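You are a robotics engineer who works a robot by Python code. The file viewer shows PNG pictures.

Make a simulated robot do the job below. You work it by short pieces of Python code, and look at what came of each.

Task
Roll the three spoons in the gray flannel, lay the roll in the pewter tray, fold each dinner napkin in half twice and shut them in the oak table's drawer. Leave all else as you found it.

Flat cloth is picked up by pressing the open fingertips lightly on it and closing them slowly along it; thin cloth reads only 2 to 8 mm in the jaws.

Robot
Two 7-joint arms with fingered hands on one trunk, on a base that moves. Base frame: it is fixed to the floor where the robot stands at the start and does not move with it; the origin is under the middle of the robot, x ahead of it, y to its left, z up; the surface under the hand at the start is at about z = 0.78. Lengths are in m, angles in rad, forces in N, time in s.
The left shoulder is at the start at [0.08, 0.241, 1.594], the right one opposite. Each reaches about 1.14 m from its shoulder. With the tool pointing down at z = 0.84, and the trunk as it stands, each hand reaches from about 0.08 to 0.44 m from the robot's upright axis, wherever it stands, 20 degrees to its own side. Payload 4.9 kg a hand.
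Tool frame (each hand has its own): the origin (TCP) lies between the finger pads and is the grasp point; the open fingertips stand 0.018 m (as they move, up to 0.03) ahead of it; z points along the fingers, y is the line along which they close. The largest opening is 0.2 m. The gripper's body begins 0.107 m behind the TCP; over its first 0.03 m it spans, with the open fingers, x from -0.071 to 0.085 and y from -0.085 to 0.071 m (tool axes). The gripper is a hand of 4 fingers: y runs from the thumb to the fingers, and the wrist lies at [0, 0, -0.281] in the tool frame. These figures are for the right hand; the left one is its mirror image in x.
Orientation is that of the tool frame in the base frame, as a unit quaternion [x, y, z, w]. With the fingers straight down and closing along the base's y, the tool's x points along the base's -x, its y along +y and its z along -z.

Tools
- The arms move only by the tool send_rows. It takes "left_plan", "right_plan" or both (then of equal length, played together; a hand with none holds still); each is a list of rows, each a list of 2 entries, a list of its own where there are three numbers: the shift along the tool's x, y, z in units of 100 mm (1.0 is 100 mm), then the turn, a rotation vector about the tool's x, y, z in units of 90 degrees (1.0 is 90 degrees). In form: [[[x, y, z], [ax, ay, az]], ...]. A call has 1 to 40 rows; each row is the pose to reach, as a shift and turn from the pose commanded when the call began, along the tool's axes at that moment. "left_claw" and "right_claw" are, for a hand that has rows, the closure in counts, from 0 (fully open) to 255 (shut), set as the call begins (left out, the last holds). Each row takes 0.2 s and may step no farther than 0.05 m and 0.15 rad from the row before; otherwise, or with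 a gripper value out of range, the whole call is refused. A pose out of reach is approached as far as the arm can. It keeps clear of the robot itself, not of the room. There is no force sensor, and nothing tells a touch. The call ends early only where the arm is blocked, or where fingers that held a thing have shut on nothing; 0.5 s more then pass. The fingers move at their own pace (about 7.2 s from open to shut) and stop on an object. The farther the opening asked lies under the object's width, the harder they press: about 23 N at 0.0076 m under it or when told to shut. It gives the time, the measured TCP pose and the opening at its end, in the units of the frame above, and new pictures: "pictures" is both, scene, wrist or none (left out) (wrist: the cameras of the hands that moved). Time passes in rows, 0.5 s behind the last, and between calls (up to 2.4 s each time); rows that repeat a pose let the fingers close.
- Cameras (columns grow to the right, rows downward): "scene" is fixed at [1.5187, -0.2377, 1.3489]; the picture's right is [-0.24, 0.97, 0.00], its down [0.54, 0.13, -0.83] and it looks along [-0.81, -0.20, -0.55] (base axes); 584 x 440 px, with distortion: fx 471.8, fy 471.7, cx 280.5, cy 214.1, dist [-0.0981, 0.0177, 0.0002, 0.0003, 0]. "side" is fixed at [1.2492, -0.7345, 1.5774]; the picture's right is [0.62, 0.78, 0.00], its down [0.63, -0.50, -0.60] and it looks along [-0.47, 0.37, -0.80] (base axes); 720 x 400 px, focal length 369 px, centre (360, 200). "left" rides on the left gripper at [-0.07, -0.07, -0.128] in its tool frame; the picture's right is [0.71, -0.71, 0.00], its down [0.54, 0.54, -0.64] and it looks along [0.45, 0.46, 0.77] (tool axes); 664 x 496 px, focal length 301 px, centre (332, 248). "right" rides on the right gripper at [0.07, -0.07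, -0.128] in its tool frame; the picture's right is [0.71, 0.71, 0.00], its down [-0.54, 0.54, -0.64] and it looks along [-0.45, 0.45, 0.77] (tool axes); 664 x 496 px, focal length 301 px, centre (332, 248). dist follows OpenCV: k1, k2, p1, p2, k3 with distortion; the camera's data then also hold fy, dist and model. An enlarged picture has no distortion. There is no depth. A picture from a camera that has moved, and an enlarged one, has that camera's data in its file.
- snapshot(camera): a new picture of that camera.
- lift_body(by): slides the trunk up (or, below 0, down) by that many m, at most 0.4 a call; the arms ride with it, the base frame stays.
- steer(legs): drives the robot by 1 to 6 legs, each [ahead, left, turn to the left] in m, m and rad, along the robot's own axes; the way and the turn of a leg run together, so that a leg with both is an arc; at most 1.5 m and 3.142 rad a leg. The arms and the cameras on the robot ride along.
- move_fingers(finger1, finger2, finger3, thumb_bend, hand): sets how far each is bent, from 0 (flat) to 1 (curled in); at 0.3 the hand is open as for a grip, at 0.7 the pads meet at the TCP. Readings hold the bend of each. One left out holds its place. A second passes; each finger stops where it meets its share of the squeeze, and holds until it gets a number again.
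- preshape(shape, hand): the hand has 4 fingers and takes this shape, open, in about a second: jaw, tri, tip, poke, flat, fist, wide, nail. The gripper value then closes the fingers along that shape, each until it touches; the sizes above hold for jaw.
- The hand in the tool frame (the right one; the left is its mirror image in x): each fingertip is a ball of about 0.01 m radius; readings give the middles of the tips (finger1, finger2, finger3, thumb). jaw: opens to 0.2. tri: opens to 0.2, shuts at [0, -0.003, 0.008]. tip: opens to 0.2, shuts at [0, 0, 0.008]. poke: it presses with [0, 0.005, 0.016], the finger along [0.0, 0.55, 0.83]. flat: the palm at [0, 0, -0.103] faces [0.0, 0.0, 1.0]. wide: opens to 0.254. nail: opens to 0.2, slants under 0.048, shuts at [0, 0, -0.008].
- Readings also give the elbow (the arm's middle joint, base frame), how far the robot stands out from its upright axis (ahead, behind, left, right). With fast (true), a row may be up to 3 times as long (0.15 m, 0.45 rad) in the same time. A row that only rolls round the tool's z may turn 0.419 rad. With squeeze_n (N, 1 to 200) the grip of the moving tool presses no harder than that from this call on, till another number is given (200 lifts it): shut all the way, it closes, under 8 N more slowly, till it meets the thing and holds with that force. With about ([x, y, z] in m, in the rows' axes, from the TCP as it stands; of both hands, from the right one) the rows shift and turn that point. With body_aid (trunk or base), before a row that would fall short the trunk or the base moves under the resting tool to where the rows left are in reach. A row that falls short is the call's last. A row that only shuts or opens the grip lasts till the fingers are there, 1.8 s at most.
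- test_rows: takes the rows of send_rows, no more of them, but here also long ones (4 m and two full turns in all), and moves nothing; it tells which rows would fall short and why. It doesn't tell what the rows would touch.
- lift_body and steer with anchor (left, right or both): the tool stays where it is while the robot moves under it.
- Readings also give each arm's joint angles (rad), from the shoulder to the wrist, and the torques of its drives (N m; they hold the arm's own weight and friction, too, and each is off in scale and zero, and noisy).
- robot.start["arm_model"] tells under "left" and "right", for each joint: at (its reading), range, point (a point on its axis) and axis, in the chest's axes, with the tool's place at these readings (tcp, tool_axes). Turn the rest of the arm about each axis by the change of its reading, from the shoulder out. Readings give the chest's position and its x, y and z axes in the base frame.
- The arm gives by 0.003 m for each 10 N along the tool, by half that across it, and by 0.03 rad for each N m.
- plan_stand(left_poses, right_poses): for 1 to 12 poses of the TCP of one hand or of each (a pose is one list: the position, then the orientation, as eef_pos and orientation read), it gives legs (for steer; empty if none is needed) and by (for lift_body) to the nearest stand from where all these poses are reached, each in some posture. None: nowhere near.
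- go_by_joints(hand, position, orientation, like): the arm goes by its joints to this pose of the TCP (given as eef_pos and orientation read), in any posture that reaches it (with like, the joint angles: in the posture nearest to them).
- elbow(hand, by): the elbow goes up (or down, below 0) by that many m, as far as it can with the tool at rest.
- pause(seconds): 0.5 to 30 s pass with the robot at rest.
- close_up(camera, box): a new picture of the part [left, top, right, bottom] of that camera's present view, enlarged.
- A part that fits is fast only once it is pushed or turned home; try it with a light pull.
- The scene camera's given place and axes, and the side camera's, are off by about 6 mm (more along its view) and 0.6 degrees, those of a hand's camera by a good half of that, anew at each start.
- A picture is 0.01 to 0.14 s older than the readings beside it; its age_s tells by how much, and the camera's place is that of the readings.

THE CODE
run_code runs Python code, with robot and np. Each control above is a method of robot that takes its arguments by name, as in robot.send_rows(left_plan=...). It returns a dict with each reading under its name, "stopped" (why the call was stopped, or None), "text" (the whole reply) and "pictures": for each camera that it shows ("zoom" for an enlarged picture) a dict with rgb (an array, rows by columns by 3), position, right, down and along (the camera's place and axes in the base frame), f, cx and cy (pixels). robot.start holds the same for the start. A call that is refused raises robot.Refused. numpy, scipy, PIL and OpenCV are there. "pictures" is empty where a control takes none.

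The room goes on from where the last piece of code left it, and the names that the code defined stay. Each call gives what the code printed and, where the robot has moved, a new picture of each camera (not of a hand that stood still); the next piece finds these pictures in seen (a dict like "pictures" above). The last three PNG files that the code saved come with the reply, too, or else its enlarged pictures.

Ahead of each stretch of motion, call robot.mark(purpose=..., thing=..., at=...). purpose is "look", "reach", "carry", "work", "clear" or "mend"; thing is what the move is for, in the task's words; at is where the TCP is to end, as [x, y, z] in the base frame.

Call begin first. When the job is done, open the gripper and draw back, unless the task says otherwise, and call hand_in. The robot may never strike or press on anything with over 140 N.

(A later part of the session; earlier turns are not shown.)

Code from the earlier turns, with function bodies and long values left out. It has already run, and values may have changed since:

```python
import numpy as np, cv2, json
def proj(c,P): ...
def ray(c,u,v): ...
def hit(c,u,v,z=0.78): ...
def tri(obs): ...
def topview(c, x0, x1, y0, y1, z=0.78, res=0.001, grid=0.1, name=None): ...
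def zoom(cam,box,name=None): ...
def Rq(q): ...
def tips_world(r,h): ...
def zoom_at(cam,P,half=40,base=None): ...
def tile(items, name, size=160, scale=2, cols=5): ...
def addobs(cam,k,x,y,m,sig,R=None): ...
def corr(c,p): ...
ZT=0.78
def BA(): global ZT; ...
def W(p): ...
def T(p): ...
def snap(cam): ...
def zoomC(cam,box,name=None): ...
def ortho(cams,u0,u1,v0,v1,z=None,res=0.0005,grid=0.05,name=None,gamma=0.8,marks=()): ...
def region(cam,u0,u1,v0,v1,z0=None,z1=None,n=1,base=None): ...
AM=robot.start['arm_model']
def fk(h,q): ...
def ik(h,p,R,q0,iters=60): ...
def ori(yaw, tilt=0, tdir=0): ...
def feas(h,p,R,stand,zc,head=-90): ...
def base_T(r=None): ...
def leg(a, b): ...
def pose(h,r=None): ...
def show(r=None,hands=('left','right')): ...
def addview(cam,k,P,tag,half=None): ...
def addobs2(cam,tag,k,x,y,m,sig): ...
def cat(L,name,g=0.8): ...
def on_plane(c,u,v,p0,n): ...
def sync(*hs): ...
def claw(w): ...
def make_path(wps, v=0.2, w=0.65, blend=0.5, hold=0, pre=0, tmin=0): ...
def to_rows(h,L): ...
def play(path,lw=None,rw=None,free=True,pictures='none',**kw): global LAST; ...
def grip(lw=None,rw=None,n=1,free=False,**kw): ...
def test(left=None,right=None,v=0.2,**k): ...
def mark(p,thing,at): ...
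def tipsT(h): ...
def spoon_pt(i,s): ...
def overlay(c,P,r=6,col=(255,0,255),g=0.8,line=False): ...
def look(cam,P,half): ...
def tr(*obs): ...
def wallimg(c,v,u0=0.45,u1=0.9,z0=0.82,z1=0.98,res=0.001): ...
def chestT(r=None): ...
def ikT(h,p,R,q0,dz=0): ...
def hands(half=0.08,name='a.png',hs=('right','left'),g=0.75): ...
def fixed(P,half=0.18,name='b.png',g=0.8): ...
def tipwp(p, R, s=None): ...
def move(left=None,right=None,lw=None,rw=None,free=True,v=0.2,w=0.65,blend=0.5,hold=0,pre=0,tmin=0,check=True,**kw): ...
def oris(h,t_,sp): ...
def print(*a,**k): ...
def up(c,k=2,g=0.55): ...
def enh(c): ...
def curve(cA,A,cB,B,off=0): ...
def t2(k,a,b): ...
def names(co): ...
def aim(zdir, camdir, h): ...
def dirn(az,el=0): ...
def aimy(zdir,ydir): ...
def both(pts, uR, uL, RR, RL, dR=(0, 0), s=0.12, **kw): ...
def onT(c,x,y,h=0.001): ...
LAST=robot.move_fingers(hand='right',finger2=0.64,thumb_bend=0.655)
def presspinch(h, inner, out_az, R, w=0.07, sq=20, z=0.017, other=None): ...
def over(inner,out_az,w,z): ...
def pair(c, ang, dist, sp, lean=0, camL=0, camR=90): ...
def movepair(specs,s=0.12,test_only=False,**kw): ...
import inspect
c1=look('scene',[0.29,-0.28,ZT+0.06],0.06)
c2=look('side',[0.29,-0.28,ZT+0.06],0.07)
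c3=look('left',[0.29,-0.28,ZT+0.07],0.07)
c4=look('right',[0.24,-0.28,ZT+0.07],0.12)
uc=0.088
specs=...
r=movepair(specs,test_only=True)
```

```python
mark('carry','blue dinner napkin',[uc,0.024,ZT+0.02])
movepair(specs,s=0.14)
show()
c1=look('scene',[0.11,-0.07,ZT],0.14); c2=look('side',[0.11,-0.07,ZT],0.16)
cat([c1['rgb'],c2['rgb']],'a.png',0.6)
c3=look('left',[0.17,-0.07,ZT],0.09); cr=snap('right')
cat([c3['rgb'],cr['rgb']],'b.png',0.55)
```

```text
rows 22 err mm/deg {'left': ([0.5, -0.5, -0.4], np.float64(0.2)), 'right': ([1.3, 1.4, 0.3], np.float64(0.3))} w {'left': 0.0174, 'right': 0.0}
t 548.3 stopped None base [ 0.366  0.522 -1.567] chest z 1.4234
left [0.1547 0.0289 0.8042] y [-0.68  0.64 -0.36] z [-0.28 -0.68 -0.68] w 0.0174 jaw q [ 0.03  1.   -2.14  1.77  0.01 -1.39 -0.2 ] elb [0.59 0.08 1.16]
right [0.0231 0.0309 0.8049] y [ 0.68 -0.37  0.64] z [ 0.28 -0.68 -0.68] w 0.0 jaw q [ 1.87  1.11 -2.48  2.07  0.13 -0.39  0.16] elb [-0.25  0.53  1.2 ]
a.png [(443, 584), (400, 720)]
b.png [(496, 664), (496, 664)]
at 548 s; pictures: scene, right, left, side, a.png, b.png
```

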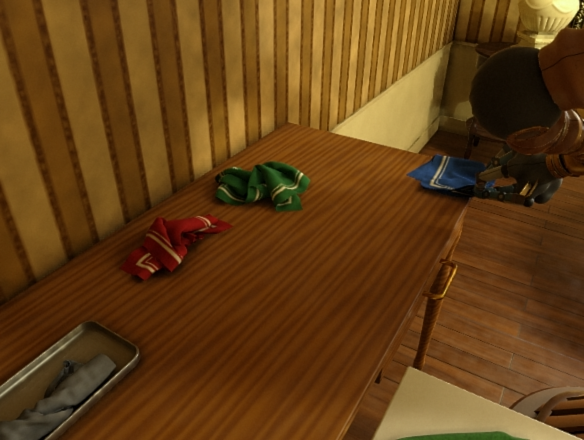

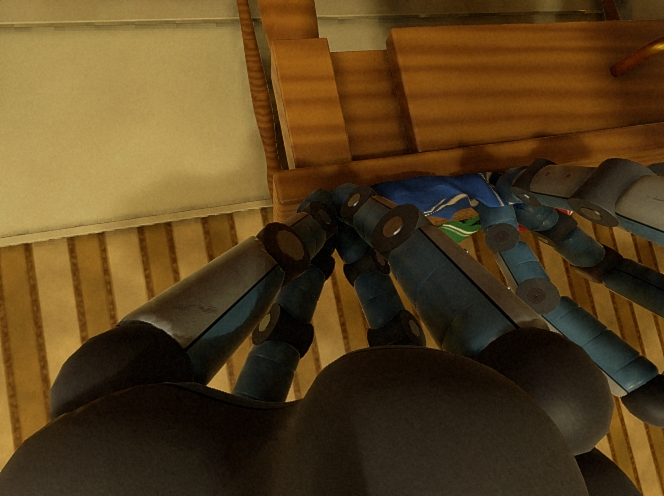

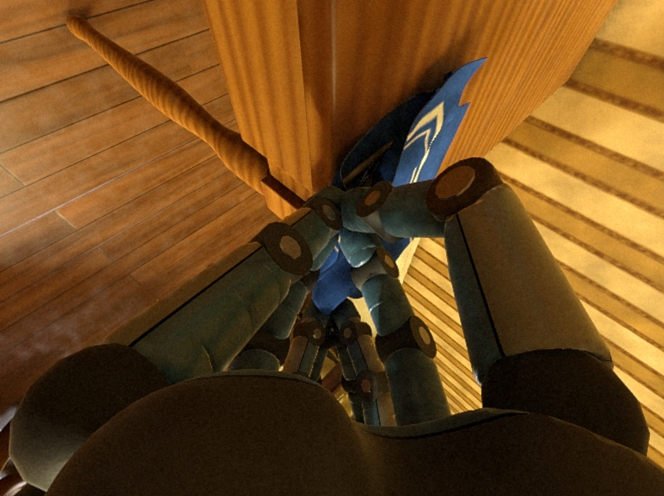

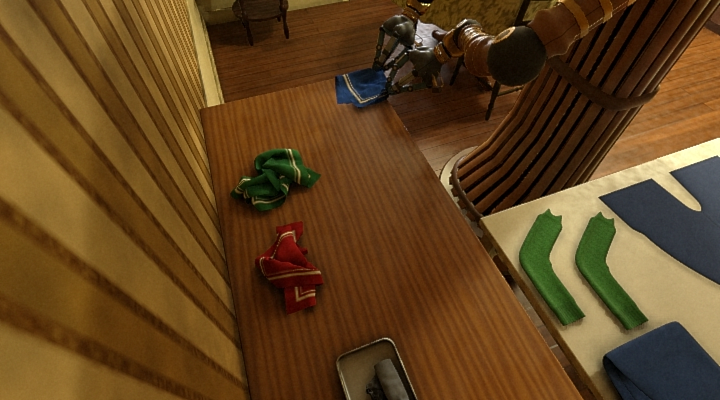

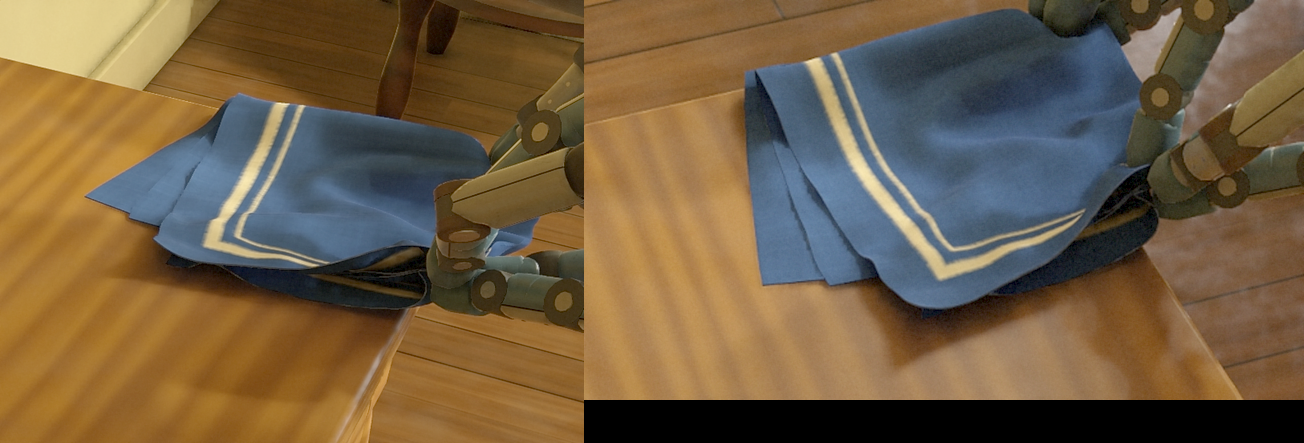

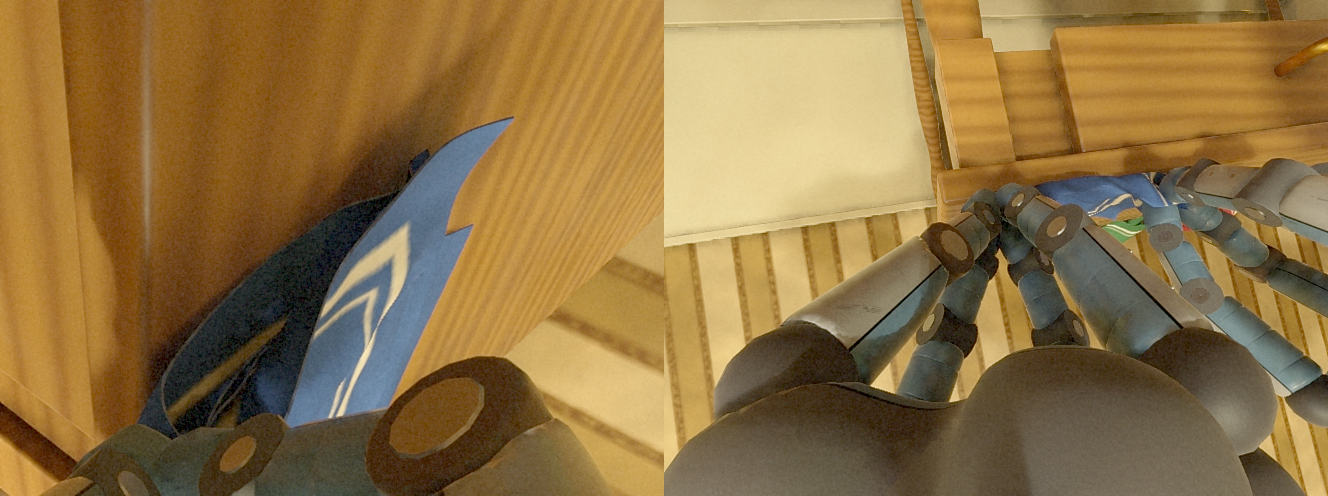

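```python
pL,RL_=pose('left')
mark('clear','blue dinner napkin',pL-RL_[:,2]*0.09)
move(left=[(pL,RL_)],lw=0.045,free=False,hold=5)
move(left=[(pL-RL_[:,2]*0.03+np.array([0,0,0.004]),RL_),(pL-RL_[:,2]*0.09+np.array([0.02,0,0.01]),RL_)],v=0.08,free=False)
show()
c1=look('scene',[0.11,-0.05,ZT],0.14); c2=look('side',[0.11,-0.05,ZT],0.16)
cat([c1['rgb'],c2['rgb']],'a.png',0.6)
c3=look('left',[0.15,-0.03,ZT],0.1); cr=snap('right')
cat([c3['rgb'],cr['rgb']],'b.png',0.55)
```

```text
rows 8 err mm/deg {'left': ([-0.1, -0.1, 0.2], np.float64(0.0))} w {'left': 0.045}
rows 10 err mm/deg {'left': ([-1.0, 0.4, -0.3], np.float64(0.0))} w {'left': 0.045}
t 553.0 stopped None base [ 0.366  0.522 -1.567] chest z 1.4235
left [0.1986 0.0902 0.8753] y [-0.68  0.64 -0.36] z [-0.28 -0.68 -0.68] w 0.045 jaw q [ 0.11  1.04 -2.19  2.07  0.01 -1.61 -0.19] elb [0.62 0.07 1.18]
right [0.0225 0.0311 0.8052] y [ 0.68 -0.36  0.64] z [ 0.27 -0.68 -0.68] w 0.0 jaw q [ 1.87  1.11 -2.48  2.07  0.12 -0.39  0.15] elb [-0.25  0.53  1.2 ]
a.png [(443, 584), (400, 720)]
b.png [(496, 664), (496, 664)]
at 553 s; pictures: scene, left, side, a.png, b.png
```

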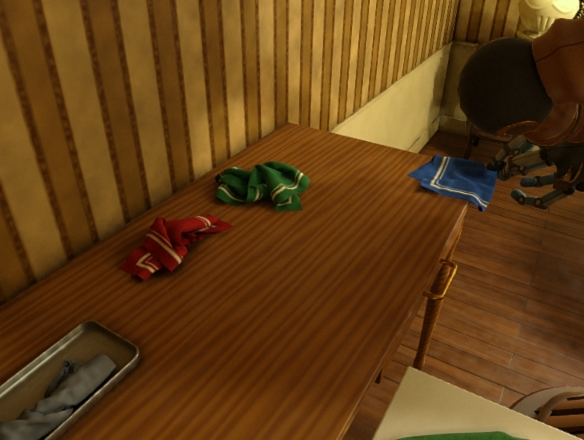

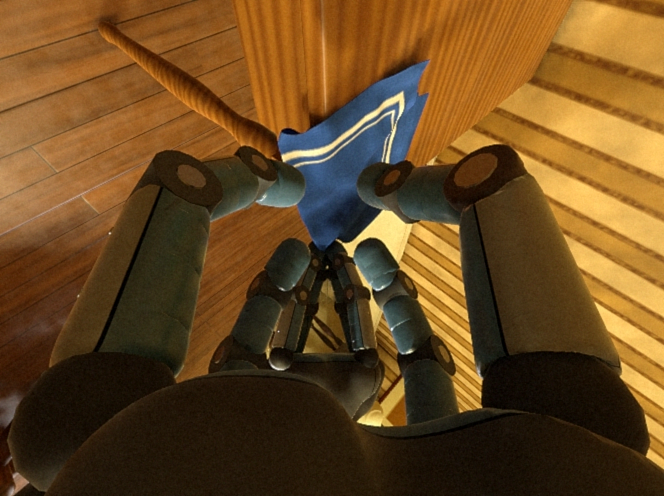

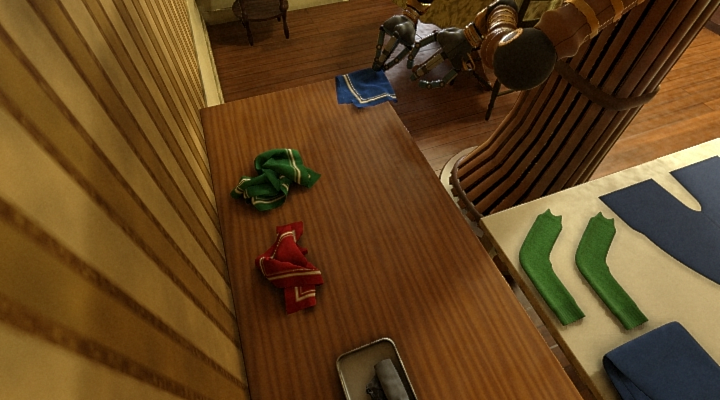

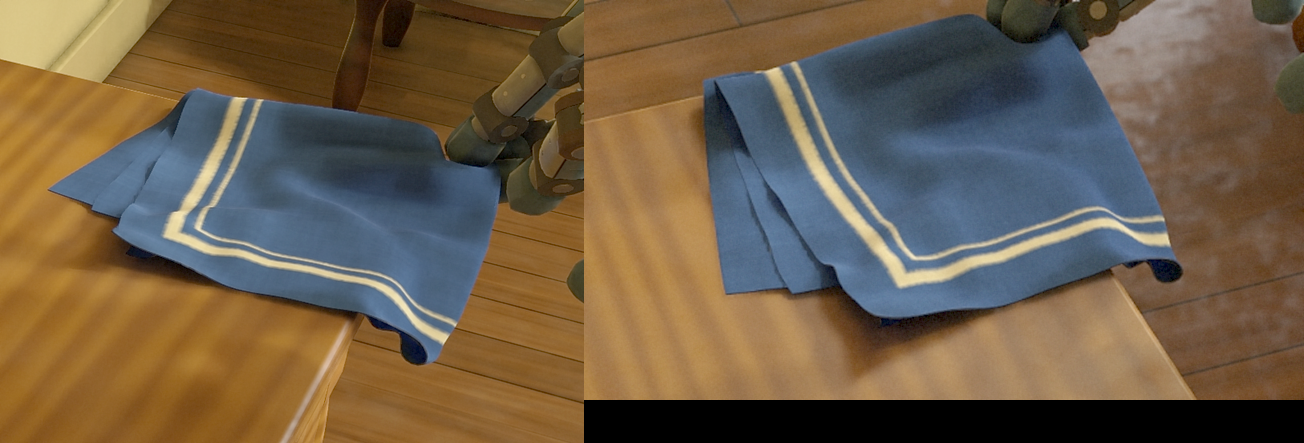

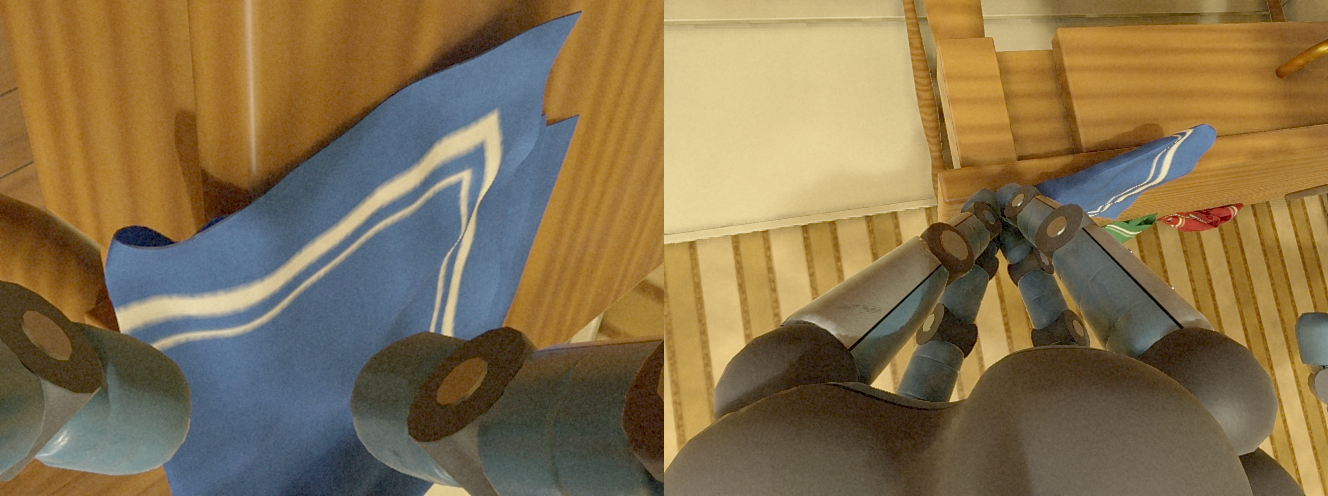

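```python
tr((c1,113,231),(c2,836-584,267),(c3,581,12))
tr((c1,93,211),(c2,790-584,293))
tr((c1,48,190),(c2,724-584,293),(c3,579,115))
tr((c1,127,255),(c2,884-584,325))
tr((c1,165,238),(c2,897-584,287),(c3,497,111))
tr((c1,431,364),(c2,1182-584,268),(c3,108,240))
tr((c1,194,89),(c2,716-584,78))
d1=look('scene',[0.17,-0.11,ZT+0.01],0.05); d2=look('side',[0.17,-0.11,ZT+0.01],0.06)
cat([d1['rgb'],d2['rgb']],'a.png',0.5)
ortho([c1,c2,c3],-0.04,0.26,-0.2,0.1,z=ZT+0.01,res=0.0005,name='b.png',gamma=0.6)
import dis
print(presspinch.__doc__)
```

```text
[ 0.1835 -0.12    0.0184] err 15.2
[ 0.1482 -0.1361  0.    ] err 0.0
[ 0.139  -0.163   0.0003] err 0.3
[ 0.1851 -0.1064  0.0021] err 0.6
[ 0.1698 -0.0943  0.0079] err 0.7
[ 0.1773  0.0383 -0.0154] err 2.1
[ 0.0173 -0.1262  0.0178] err 1.2
a.png [(443, 584), (400, 720)]
None
at 553 s; pictures: a.png, b.png
```

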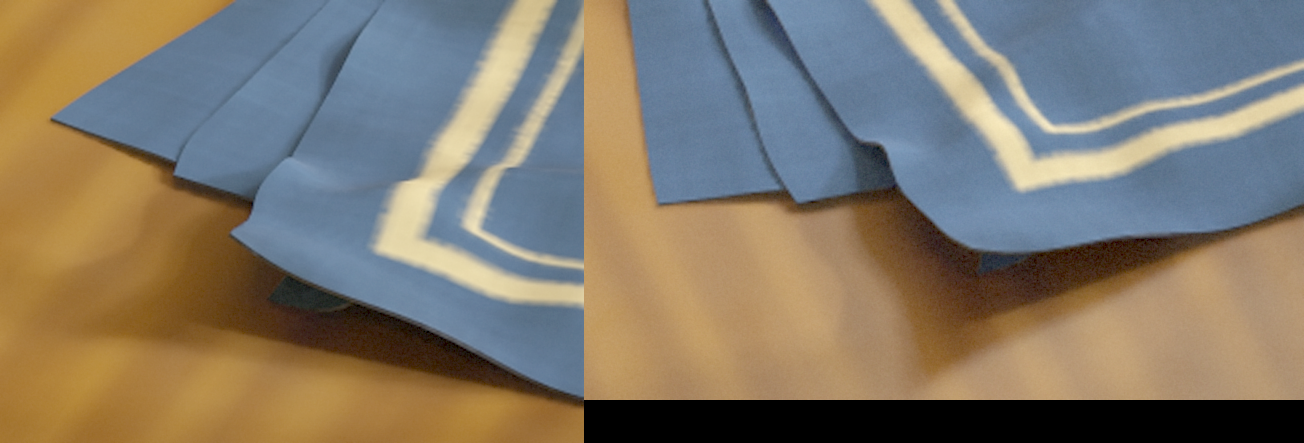

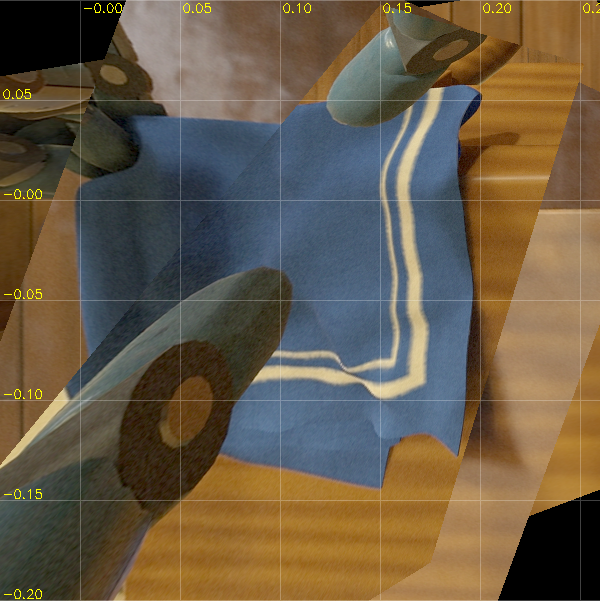

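```python
pL,RL_=pose('left'); print(np.round((tipsT('left')-pL)@RL_,4))
def tipz(r): return 0.02-0.012*((r-0.06)/0.05)**2
def twotip(tA,tB,pen=0.003,side=+1):
    # vertical hand; adjacent tips at tA,tB; the hand's centre lies to the right (side=+1) of B->A
    tA=np.array(tA);tB=np.array(tB); d=tA-tB; L=np.linalg.norm(d); e=d/L; out=side*np.array([e[1],-e[0]])
    c=(tA+tB)/2+out*L/2; r=L/np.sqrt(2)
    return np.array([c[0],c[1],ZT+tipz(r)+0.01-pen]),2*r-0.02,np.degrees(np.arctan2(*(tA-c)[::-1]))
tB=[0.129,-0.149]
seq=[twotip(np.array([0.176,-0.100])+f*np.array([-0.017,-0.030]),tB) for f in (0,0.5,1)]
for s in seq: print(np.round(s[0],4),round(s[1],4),round(s[2],1))
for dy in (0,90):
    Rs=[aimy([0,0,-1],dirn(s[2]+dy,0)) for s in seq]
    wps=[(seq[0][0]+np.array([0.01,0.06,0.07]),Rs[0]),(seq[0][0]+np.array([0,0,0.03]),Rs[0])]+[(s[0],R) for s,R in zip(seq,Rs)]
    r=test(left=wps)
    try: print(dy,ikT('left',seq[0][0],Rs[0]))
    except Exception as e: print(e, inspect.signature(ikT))
```

```text
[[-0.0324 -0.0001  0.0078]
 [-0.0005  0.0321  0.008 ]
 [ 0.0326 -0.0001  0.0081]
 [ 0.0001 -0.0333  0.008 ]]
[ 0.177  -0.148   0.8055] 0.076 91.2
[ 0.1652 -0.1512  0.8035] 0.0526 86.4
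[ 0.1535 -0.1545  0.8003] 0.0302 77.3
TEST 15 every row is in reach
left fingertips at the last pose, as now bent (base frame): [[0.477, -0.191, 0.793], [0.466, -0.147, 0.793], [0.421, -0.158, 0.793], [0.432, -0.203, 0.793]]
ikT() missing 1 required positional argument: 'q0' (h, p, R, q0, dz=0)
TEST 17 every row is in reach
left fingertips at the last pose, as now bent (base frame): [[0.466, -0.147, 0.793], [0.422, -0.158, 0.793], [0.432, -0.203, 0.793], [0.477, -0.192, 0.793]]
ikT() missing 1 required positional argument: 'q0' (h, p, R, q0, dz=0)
at 553 s; pictures: scene, side
```

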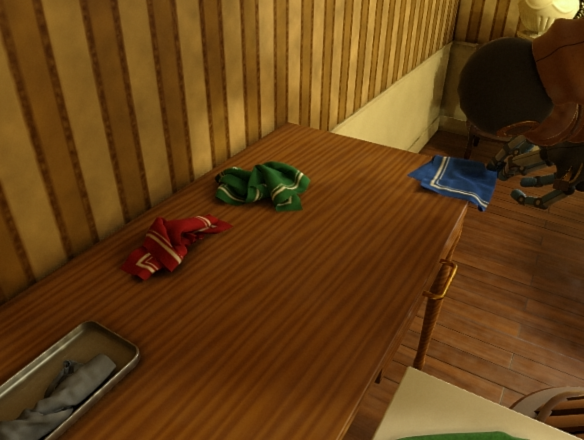

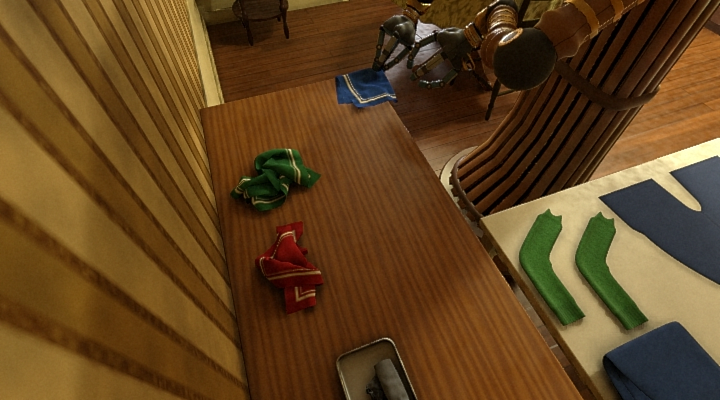

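```python
def tipz(r): return 0.008
seq=[twotip(np.array([0.176,-0.100])+f*np.array([-0.017,-0.030]),tB,pen=0.0005) for f in (0,0.5,1)]
qL=None
print([k for k in LAST.keys()][:40])
```

```text
['stopped', 'text', 'time', 'left_eef_pos', 'left_orientation', 'left_gripper_width', 'left_shape', 'left_bend', 'left_fingertips', 'left_joint angles', 'left_joint torques', 'left_elbow', 'right_eef_pos', 'right_orientation', 'right_gripper_width', 'right_shape', 'right_bend', 'right_fingertips', 'right_joint angles', 'right_joint torques', 'right_elbow', "left joints allow a turn about the tool's z of", 'trunk travel left (down, up)', 'robot x, y, heading', 'stands out', 'chest position', 'chest axes', 'pictures']
at 553 s; pictures: none, as the robot has not moved
```

```python
qL=np.array(LAST['left_joint angles'])
for dy in (0,90):
    print(dy,ikT('left',seq[0][0],aimy([0,0,-1],dirn(seq[0][2]+dy,0)),qL))
print([ (j['range']) for j in (AM['left']['joints'] if 'joints' in AM['left'] else [])])
print(np.round(ori(-133),2))
```

```text
0 (array([-0.21427392,  1.31242018, -2.07625175,  0.89840659,  1.68074848,
       -1.01637273, -1.97697746]), np.float64(0.00010456747492969963), array([0.48167253, 0.03606879, 1.29079756]))
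90 (array([-0.1542993 ,  1.01464409, -1.42471742,  0.90087827,  1.04377823,
       -1.33602607, -0.4776438 ]), np.float64(0.00047093568418318083), array([0.50857377, 0.07367758, 1.19346941]))
[]
[[ 0.73 -0.68  0.  ]
 [-0.68 -0.73  0.  ]
 [ 0.    0.   -1.  ]]
at 553 s; pictures: none, as the robot has not moved
```

```python
Rs=[aimy([0,0,-1],dirn(s[2]+90,0)) for s in seq]
mark('mend','blue dinner napkin',seq[0][0])
move(left=[(seq[0][0]+np.array([0.012,0.05,0.07]),Rs[0]),(seq[0][0]+np.array([0,0,0.02]),Rs[0])],lw=seq[0][1])
show()
print(np.round(tipsT('left')-np.array([0,0,ZT]),4))
c1=look('scene',[0.16,-0.12,ZT+0.01],0.08); c2=look('side',[0.16,-0.12,ZT+0.01],0.09)
cat([c1['rgb'],c2['rgb']],'a.png',0.6)
c3=look('left',[0.16,-0.12,ZT],0.1)
ortho([c3],0.06,0.26,-0.22,-0.02,z=ZT+0.004,res=0.0004,name='b.png',gamma=0.6,marks=[(0.176,-0.1),(0.129,-0.149)])
```

```text
rows 14 err mm/deg {'left': ([-0.4, 0.2, 1.5], np.float64(0.3))} w {'left': 0.0753}
t 556.3 stopped None base [ 0.366  0.522 -1.567] chest z 1.4235
left [ 0.1766 -0.1478  0.8182] y [-1.   -0.02 -0.  ] z [ 0. -0. -1.] w 0.0753 jaw q [-0.13  0.99 -1.36  0.99  0.97 -1.42 -0.45] elb [0.52 0.07 1.19]
right [0.0226 0.0311 0.8052] y [ 0.68 -0.36  0.64] z [ 0.27 -0.68 -0.68] w 0.0 jaw q [ 1.87  1.11 -2.48  2.08  0.12 -0.4   0.15] elb [-0.25  0.53  1.2 ]
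[[ 0.1757 -0.0999  0.0314]
 [ 0.129  -0.1491  0.0301]
 [ 0.1777 -0.1955  0.0309]
 [ 0.2239 -0.1473  0.0311]]
a.png [(443, 584), (400, 720)]
at 556 s; pictures: scene, left, side, a.png, b.png
```

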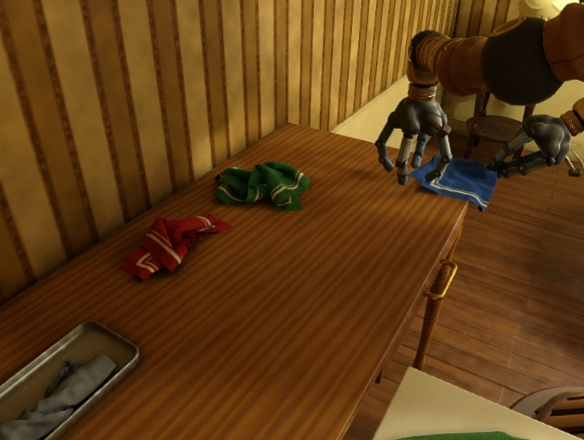

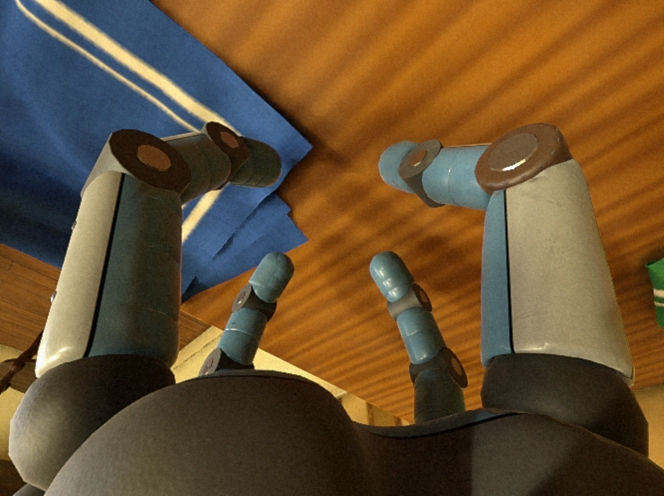

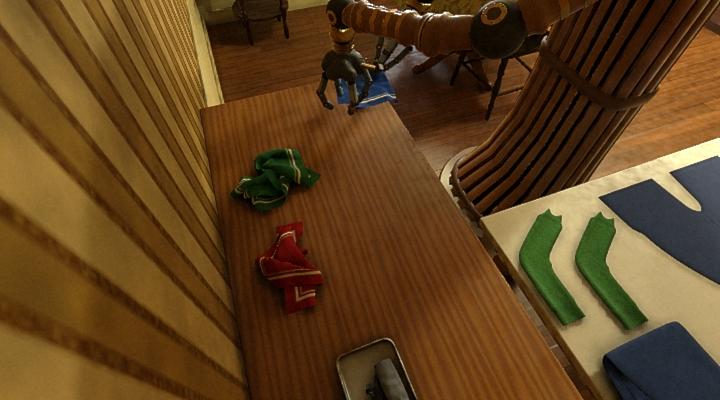

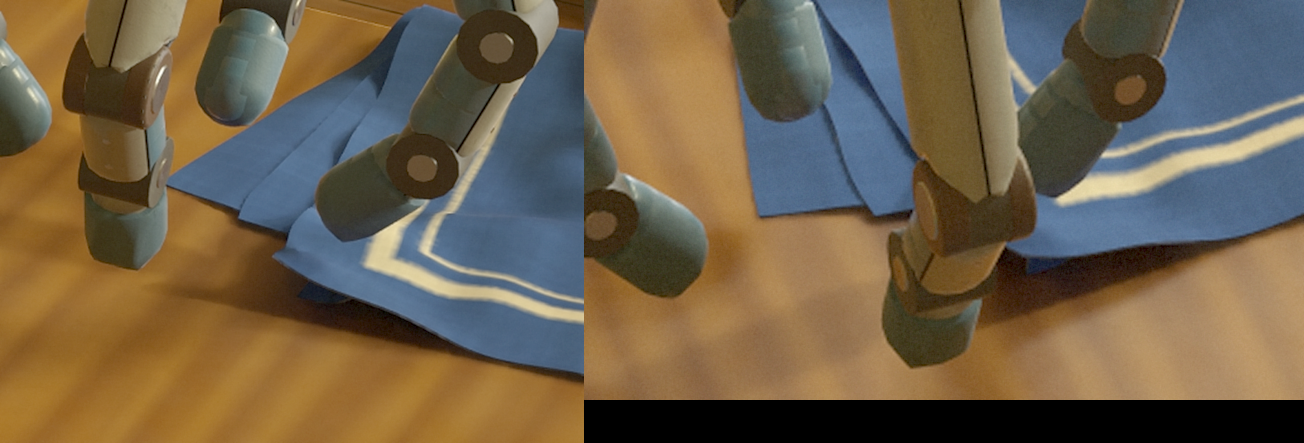

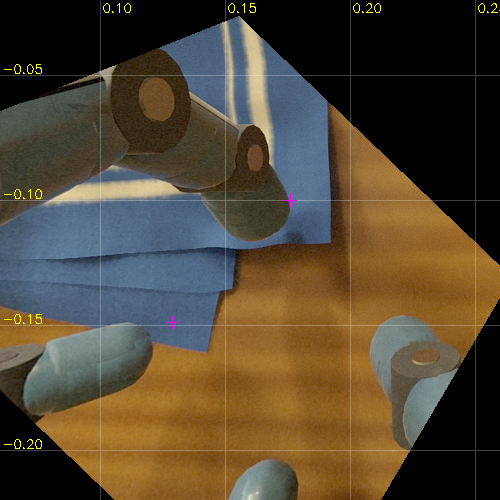

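```python
move(left=[(seq[0][0],Rs[0])],v=0.05,free=False)
move(left=[(seq[1][0],Rs[1]),(seq[2][0],Rs[2])],lw=seq[2][1],free=False,tmin=1.7)
print(np.round(tipsT('left')-np.array([0,0,ZT]),4))
move(left=[(seq[2][0]+np.array([0,0,0.025]),Rs[2]),(seq[2][0]+np.array([0.03,-0.03,0.07]),Rs[2])],v=0.1,free=False)
show()
c1=look('scene',[0.12,-0.07,ZT+0.01],0.13); c2=look('side',[0.12,-0.07,ZT+0.01],0.15)
cat([c1['rgb'],c2['rgb']],'a.png',0.6)
c3=look('left',[0.14,-0.10,ZT],0.14)
ortho([c3],0.0,0.26,-0.22,0.04,z=ZT+0.004,res=0.0004,name='b.png',gamma=0.6,marks=[(0.176,-0.1),(0.129,-0.149)])
```

```text
rows 5 err mm/deg {'left': ([-0.1, -0.7, 2.9], np.float64(0.2))} w {'left': 0.076}
rows 9 err mm/deg {'left': ([-0.3, -0.9, 2.2], np.float64(0.3))} w {'left': 0.0325}
[[ 0.158  -0.1318  0.0121]
 [ 0.1293 -0.1503  0.0127]
 [ 0.1478 -0.179   0.0124]
 [ 0.1785 -0.1607  0.0116]]
rows 7 err mm/deg {'left': ([0.7, -0.6, -0.5], np.float64(0.3))} w {'left': 0.0304}
t 561.5 stopped None base [ 0.366  0.522 -1.567] chest z 1.423
left [ 0.1842 -0.1851  0.8662] y [-0.98  0.21  0.  ] z [-0. -0. -1.] w 0.0304 jaw q [-0.12  1.08 -1.35  0.96  1.04 -1.45 -0.74] elb [0.52 0.05 1.22]
right [0.0227 0.0308 0.8054] y [ 0.68 -0.36  0.64] z [ 0.27 -0.68 -0.68] w 0.0 jaw q [ 1.87  1.11 -2.48  2.08  0.12 -0.4   0.15] elb [-0.25  0.53  1.2 ]
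a.png [(443, 584), (400, 720)]
at 562 s; pictures: scene, left, side, a.png, b.png
```

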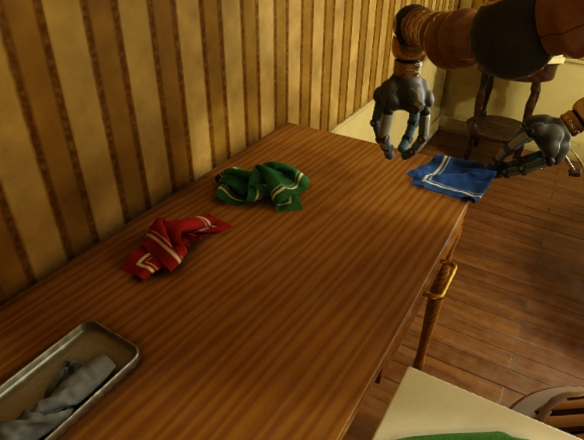

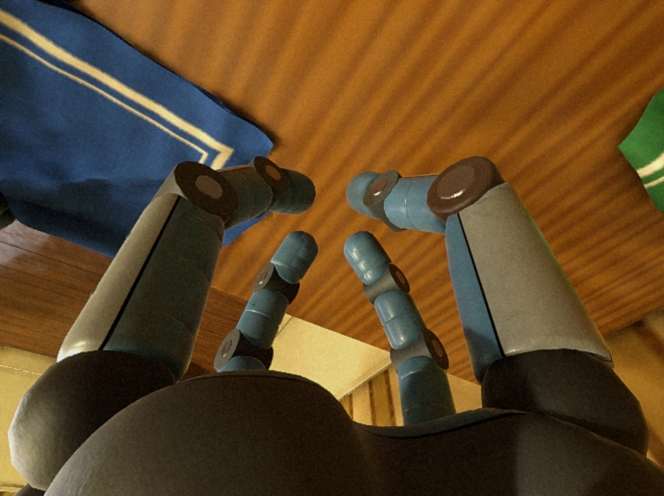

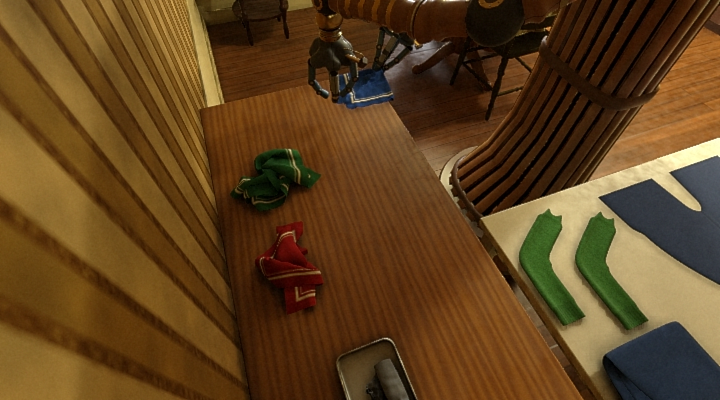

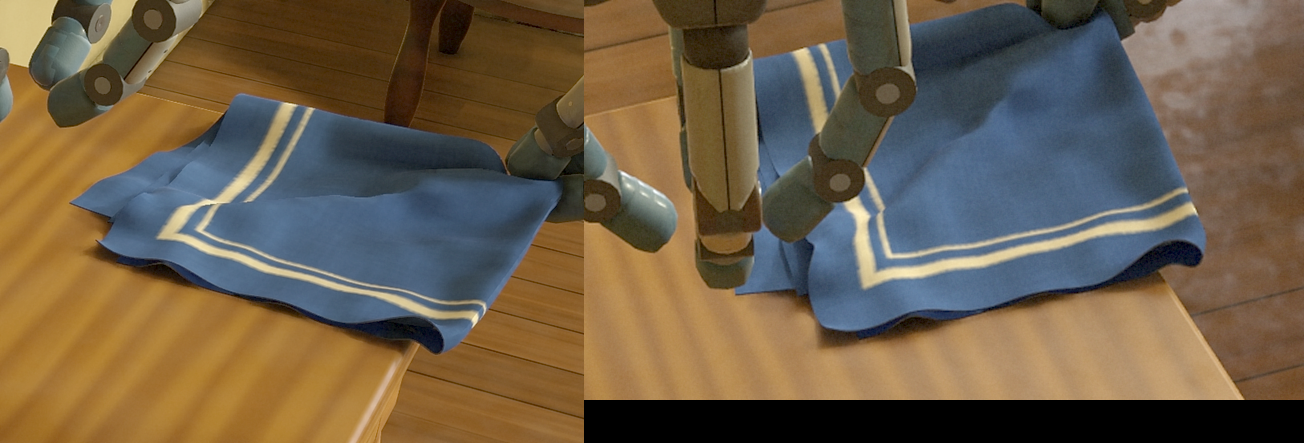

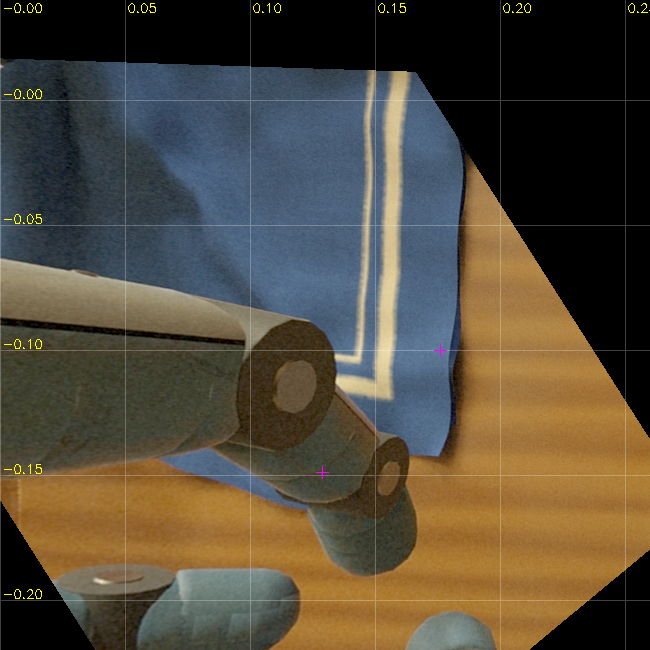

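```python
c1=look('scene',[0.37,-0.42,ZT+0.01],0.17); c2=look('side',[0.37,-0.42,ZT+0.01],0.22)
cat([c1['rgb'],c2['rgb']],'a.png',0.6)
d1=look('scene',[0.39,-0.33,ZT+0.01],0.08); d2=look('side',[0.39,-0.33,ZT+0.01],0.1)
cat([d1['rgb'],d2['rgb']],'b.png',0.55)
ortho([c2],0.2,0.55,-0.6,-0.25,z=ZT+0.004,res=0.0005,name='c.png',gamma=0.6)
```

```text
a.png [(443, 584), (400, 720)]
b.png [(443, 584), (400, 720)]
at 562 s; pictures: a.png, b.png, c.png
```

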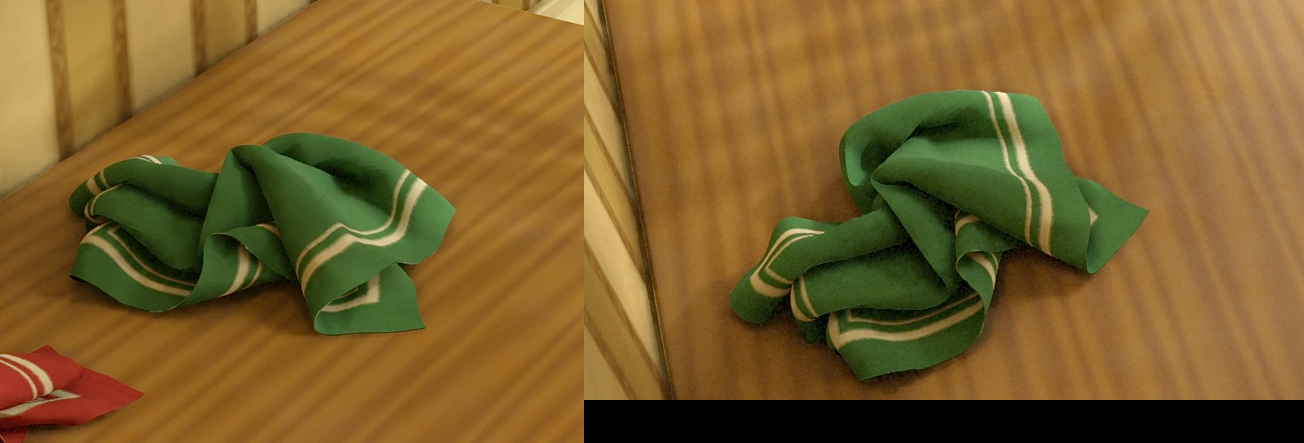

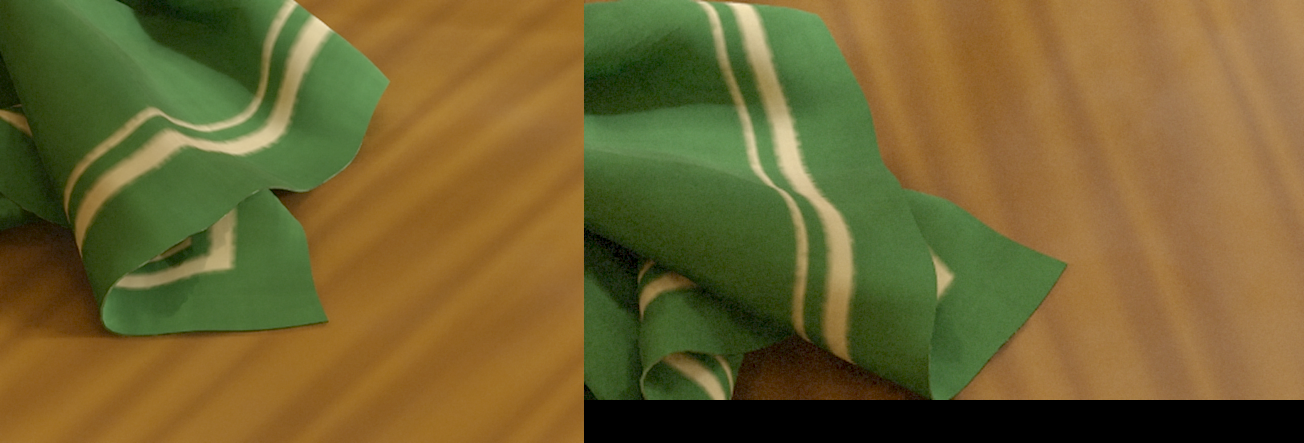

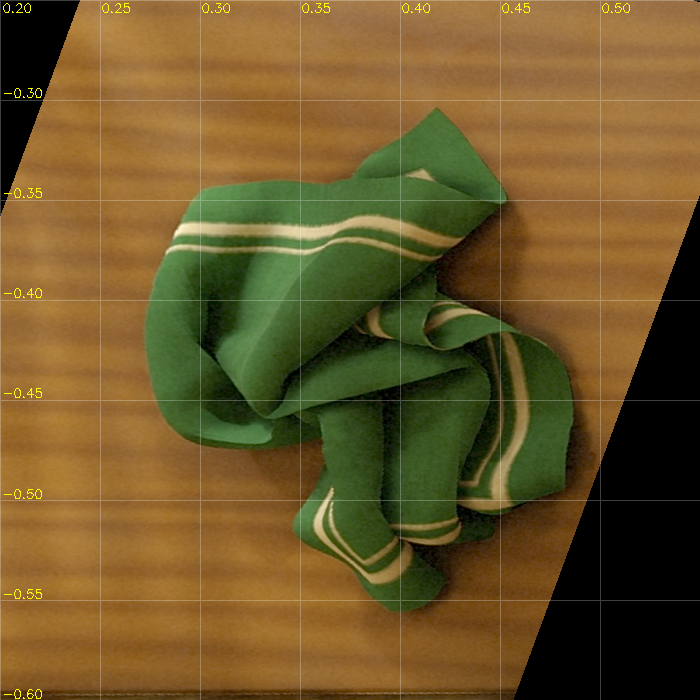

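```python
qR=np.array(LAST['right_joint angles']); qL=np.array(LAST['left_joint angles'])
tr((d1,327,322),(d2,1067-584,264))
for dz in (0,-0.08,-0.14,-0.2,-0.3):
    for yaw in (45,135,-45):
        q,e,el=ikT('right',np.array([0.417,-0.312,ZT+0.018]),ori(yaw),qR,dz)
        print(dz,yaw,np.round(q,2),round(e,4),np.round(el,2))
print(LAST['trunk travel left (down, up)'],LAST['chest position'])
print(AM['right'] if 'right' in AM else AM)
```

```text
[ 0.4161 -0.3029  0.0013] err 0.1
0 45 [-0.28  1.2  -2.04  0.19  1.96 -1.1  -1.88] 0.0125 [0.27 0.06 1.25]
0 135 [ 0.13  1.46 -2.4   1.4   0.64 -0.53 -1.56] 0.2016 [0.09 0.   1.34]
0 -45 [-0.27  1.16 -1.59  0.19  1.5  -1.14 -0.3 ] 0.0126 [0.27 0.06 1.25]
-0.08 45 [-0.14  1.38 -2.12  0.53  1.97 -1.14 -1.72] 0.0004 [0.22 0.02 1.24]
-0.08 135 [-0.18  1.43 -2.38  0.53 -0.89  1.07 -0.19] 0.0002 [0.23 0.02 1.25]
-0.08 -45 [-0.12  1.35 -1.99  0.53  1.82 -1.17 -0.13] 0.0004 [0.22 0.02 1.23]
-0.14 45 [-0.07  1.49 -2.12  0.71  1.95 -1.17 -1.63] 0.0003 [0.19 0.   1.23]
-0.14 135 [-0.12  1.56 -2.34  0.71 -0.95  1.09 -0.11] 0.0002 [0.21 0.   1.25]
-0.14 -45 [-0.05  1.45 -1.99  0.71  1.82 -1.21 -0.04] 0.0004 [0.18 0.   1.21]
-0.2 45 [ 0.    1.53 -1.95  0.81  1.81 -1.27 -1.57] 0.0002 [ 0.16 -0.    1.19]
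-0.2 135 [-0.08  1.66 -2.32  0.81 -0.94  1.12 -0.07] 0.0001 [ 0.19 -0.    1.23]
-0.2 -45 [-0.01  1.56 -2.03  0.81  1.89 -1.24 -0.01] 0.0003 [ 0.17 -0.    1.2 ]
-0.3 45 [ 0.04  1.67 -1.92  0.9   1.87 -1.36 -1.54] 0.0001 [ 0.15 -0.    1.15]
-0.3 135 [ 0.03  1.68 -1.95  0.9  -1.25  1.35  0.03] 0.0003 [ 0.15 -0.    1.16]
-0.3 -45 [ 0.06  1.58 -1.73  0.9   1.68 -1.46  0.05] 0.0004 [ 0.14 -0.01  1.12]
[-0.441, 0.399] [0.8608, 0.3976, 1.423]
{'at': [-0.65188, 0.60266, 1.59279, 1.87082, -0.61994, -1.80327, -2.67908], 'range': [[-1.8675, 1.8675], [-1.15192, 2.16421], [-2.56563, 2.56563], [0.03491, 2.56563], [-2.86234, 2.86234], [-2.00713, 2.00713], [-3.00197, 3.00197]], 'point': [[0.0738, -0.2401, 0.1108], [0.0742, -0.2402, 0.0005], [0.135, -0.1941, -0.1098], [0.3015, -0.1199, -0.3676], [0.3837, -0.2313, -0.3694], [0.5049, -0.4759, -0.3039], [0.5053, -0.4759, -0.3739]], 'axis': [[0.0037, -0.0005, -1.0], [0.6067, -0.795, 0.0026], [0.4536, 0.3435, -0.8224], [-0.666, -0.4825, -0.5689], [0.4317, -0.8713, 0.2336], [-0.8955, -0.445, -0.0049], [0.0059, -0.0008, -1.0]], 'slides': [False, False, False, False, False, False, False], 'tcp': [0.5066, -0.4761, -0.5846], 'tool_axes': [[-1.0, 0.0013, -0.0059], [0.0013, 1.0, -0.0008], [0.0059, -0.0008, -1.0]]}
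at 562 s; pictures: none, as the robot has not moved
```

```python
pR,RR_=pose('right')
mark('clear','blue dinner napkin',pR-RR_[:,2]*0.09)
move(right=[(pR,RR_)],rw=0.04,free=False,hold=6)
RLw=aim(dirn(-130,-50),[0,0,-1],'left')
print(np.round(RLw,2), np.round(pose('left')[1],2))
lw_=[(np.array([0.32,-0.10,ZT+0.2]),pose('left')[1]),(np.array([0.53,0.06,ZT+0.32]),RLw)]
rw_=[(pR-RR_[:,2]*0.03+np.array([0,0,0.004]),RR_,0.08),(pR-RR_[:,2]*0.09+np.array([0,0,0.02]),RR_),(np.array([0.16,-0.08,ZT+0.2]),ori(-45,15,-90)),(np.array([0.27,-0.17,ZT+0.2]),ori(-45))]
print(np.round(ori(-45,15,-90),2))
r=test(left=lw_,right=rw_)
print(ikT('left',lw_[-1][0],RLw,qL))
```

```text
rows 9 err mm/deg {'right': ([-0.0, -0.0, -0.0], np.float64(0.1))} w {'right': 0.04}
[[ 0.19 -0.89 -0.41]
 [-0.87  0.04 -0.49]
 [ 0.45  0.45 -0.77]] [[-0.22 -0.98  0.  ]
 [-0.98  0.22 -0.  ]
 [ 0.   -0.   -1.  ]]
[[ 0.71  0.71  0.  ]
 [ 0.68 -0.68 -0.26]
 [-0.18  0.18 -0.97]]
Traceback (most recent call last):
  File "code182", line 9, in <module>
    r=test(left=lw_,right=rw_)
  File "code13", line 55, in test
    path=make_path({h:x for h,x in (('left',left),('right',right)) if x},v,**k)
  File "code13", line 22, in make_path
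    P=np.array([k[0] for k in K[h]]); sl=Slerp(ts,Rot.from_matrix([k[1] for k in K[h]])); L=[CMD[h]]*pre
                                         ~~~~~^^^^^^^^^^^^^^^^^^^^^^^^^^^^^^^^^^^^^^^^^^
ValueError: Expected number of rotations to be equal to number of timestamps given, got 5 rotations and 3 timestamps.
at 563 s; pictures: scene, right, side
```

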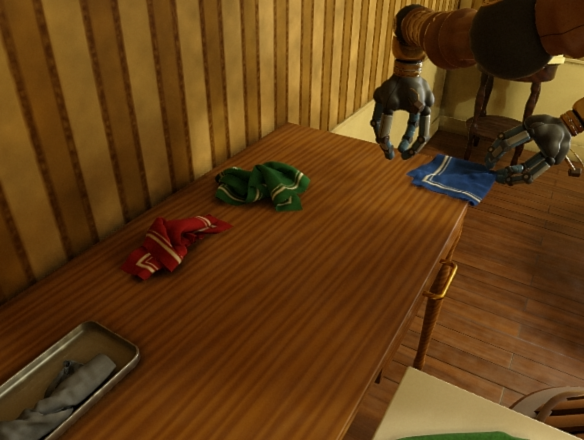

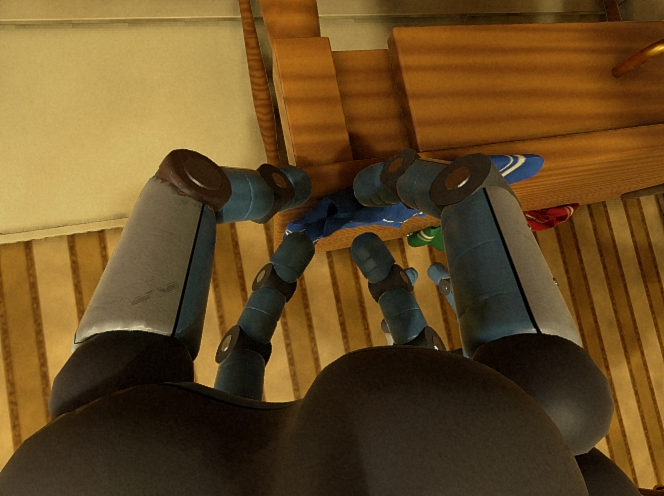

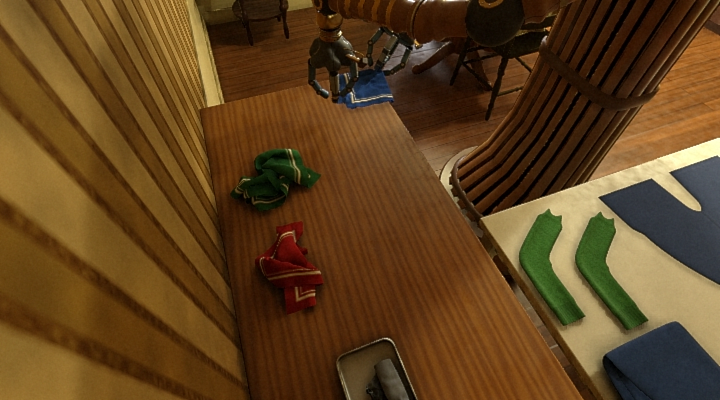

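```python
print(np.round(tipsT('right')-np.array([0,0,ZT]),3))
pL,RL_=pose('left')
from scipy.spatial.transform import Rotation as Rot, Slerp
def rmid(Ra,Rb,f): return Slerp([0,1],Rot.from_matrix([Ra,Rb]))(f).as_matrix()
lw_=[(pL+np.array([0.01,0.005,0.015]),RL_),(pL+np.array([0.06,0.04,0.06]),RL_),(np.array([0.43,0.0,ZT+0.27]),rmid(RL_,RLw,0.6)),(np.array([0.55,0.06,ZT+0.32]),RLw)]
rw_=[(pR+np.array([-0.005,0.03,0.006]),RR_,0.08),(pR+np.array([-0.01,0.07,0.08]),RR_),(np.array([0.14,-0.08,ZT+0.19]),ori(-45,15,-90)),(np.array([0.30,-0.2,ZT+0.2]),ori(-45))]
r=test(left=lw_,right=rw_)
print(ikT('left',lw_[-1][0],RLw,qL))
```

```text
[[0.045 0.044 0.01 ]
 [0.045 0.015 0.04 ]
 [0.005 0.007 0.032]
 [0.005 0.036 0.001]]
TEST 19 left hand would fall short: row 16, 17, 18, 19 (row 16: joint 4 at its end (1 is at the shoulder); short by 0.029 m and 0.052 rad; the last pose is in reach with the trunk moved by 0.1 m; with body_aid the robot looks for a place from which the rows are in reach)
left fingertips at the last pose, as now bent (base frame): [[0.892, -0.077, 1.079], [0.869, -0.091, 1.102], [0.888, -0.12, 1.103], [0.911, -0.106, 1.08]]
right fingertips at the last pose, as now bent (base frame): [[0.601, -0.251, 0.97], [0.588, -0.291, 0.97], [0.549, -0.277, 0.97], [0.561, -0.237, 0.97]]
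(array([ 0.62134122,  0.87515743, -0.67413284,  0.958     ,  1.43063698,
       -1.97656289, -1.62420831]), np.float64(0.3922969048061725), array([0.79809103, 0.13486395, 1.16238993]))
at 563 s; pictures: scene, side
```

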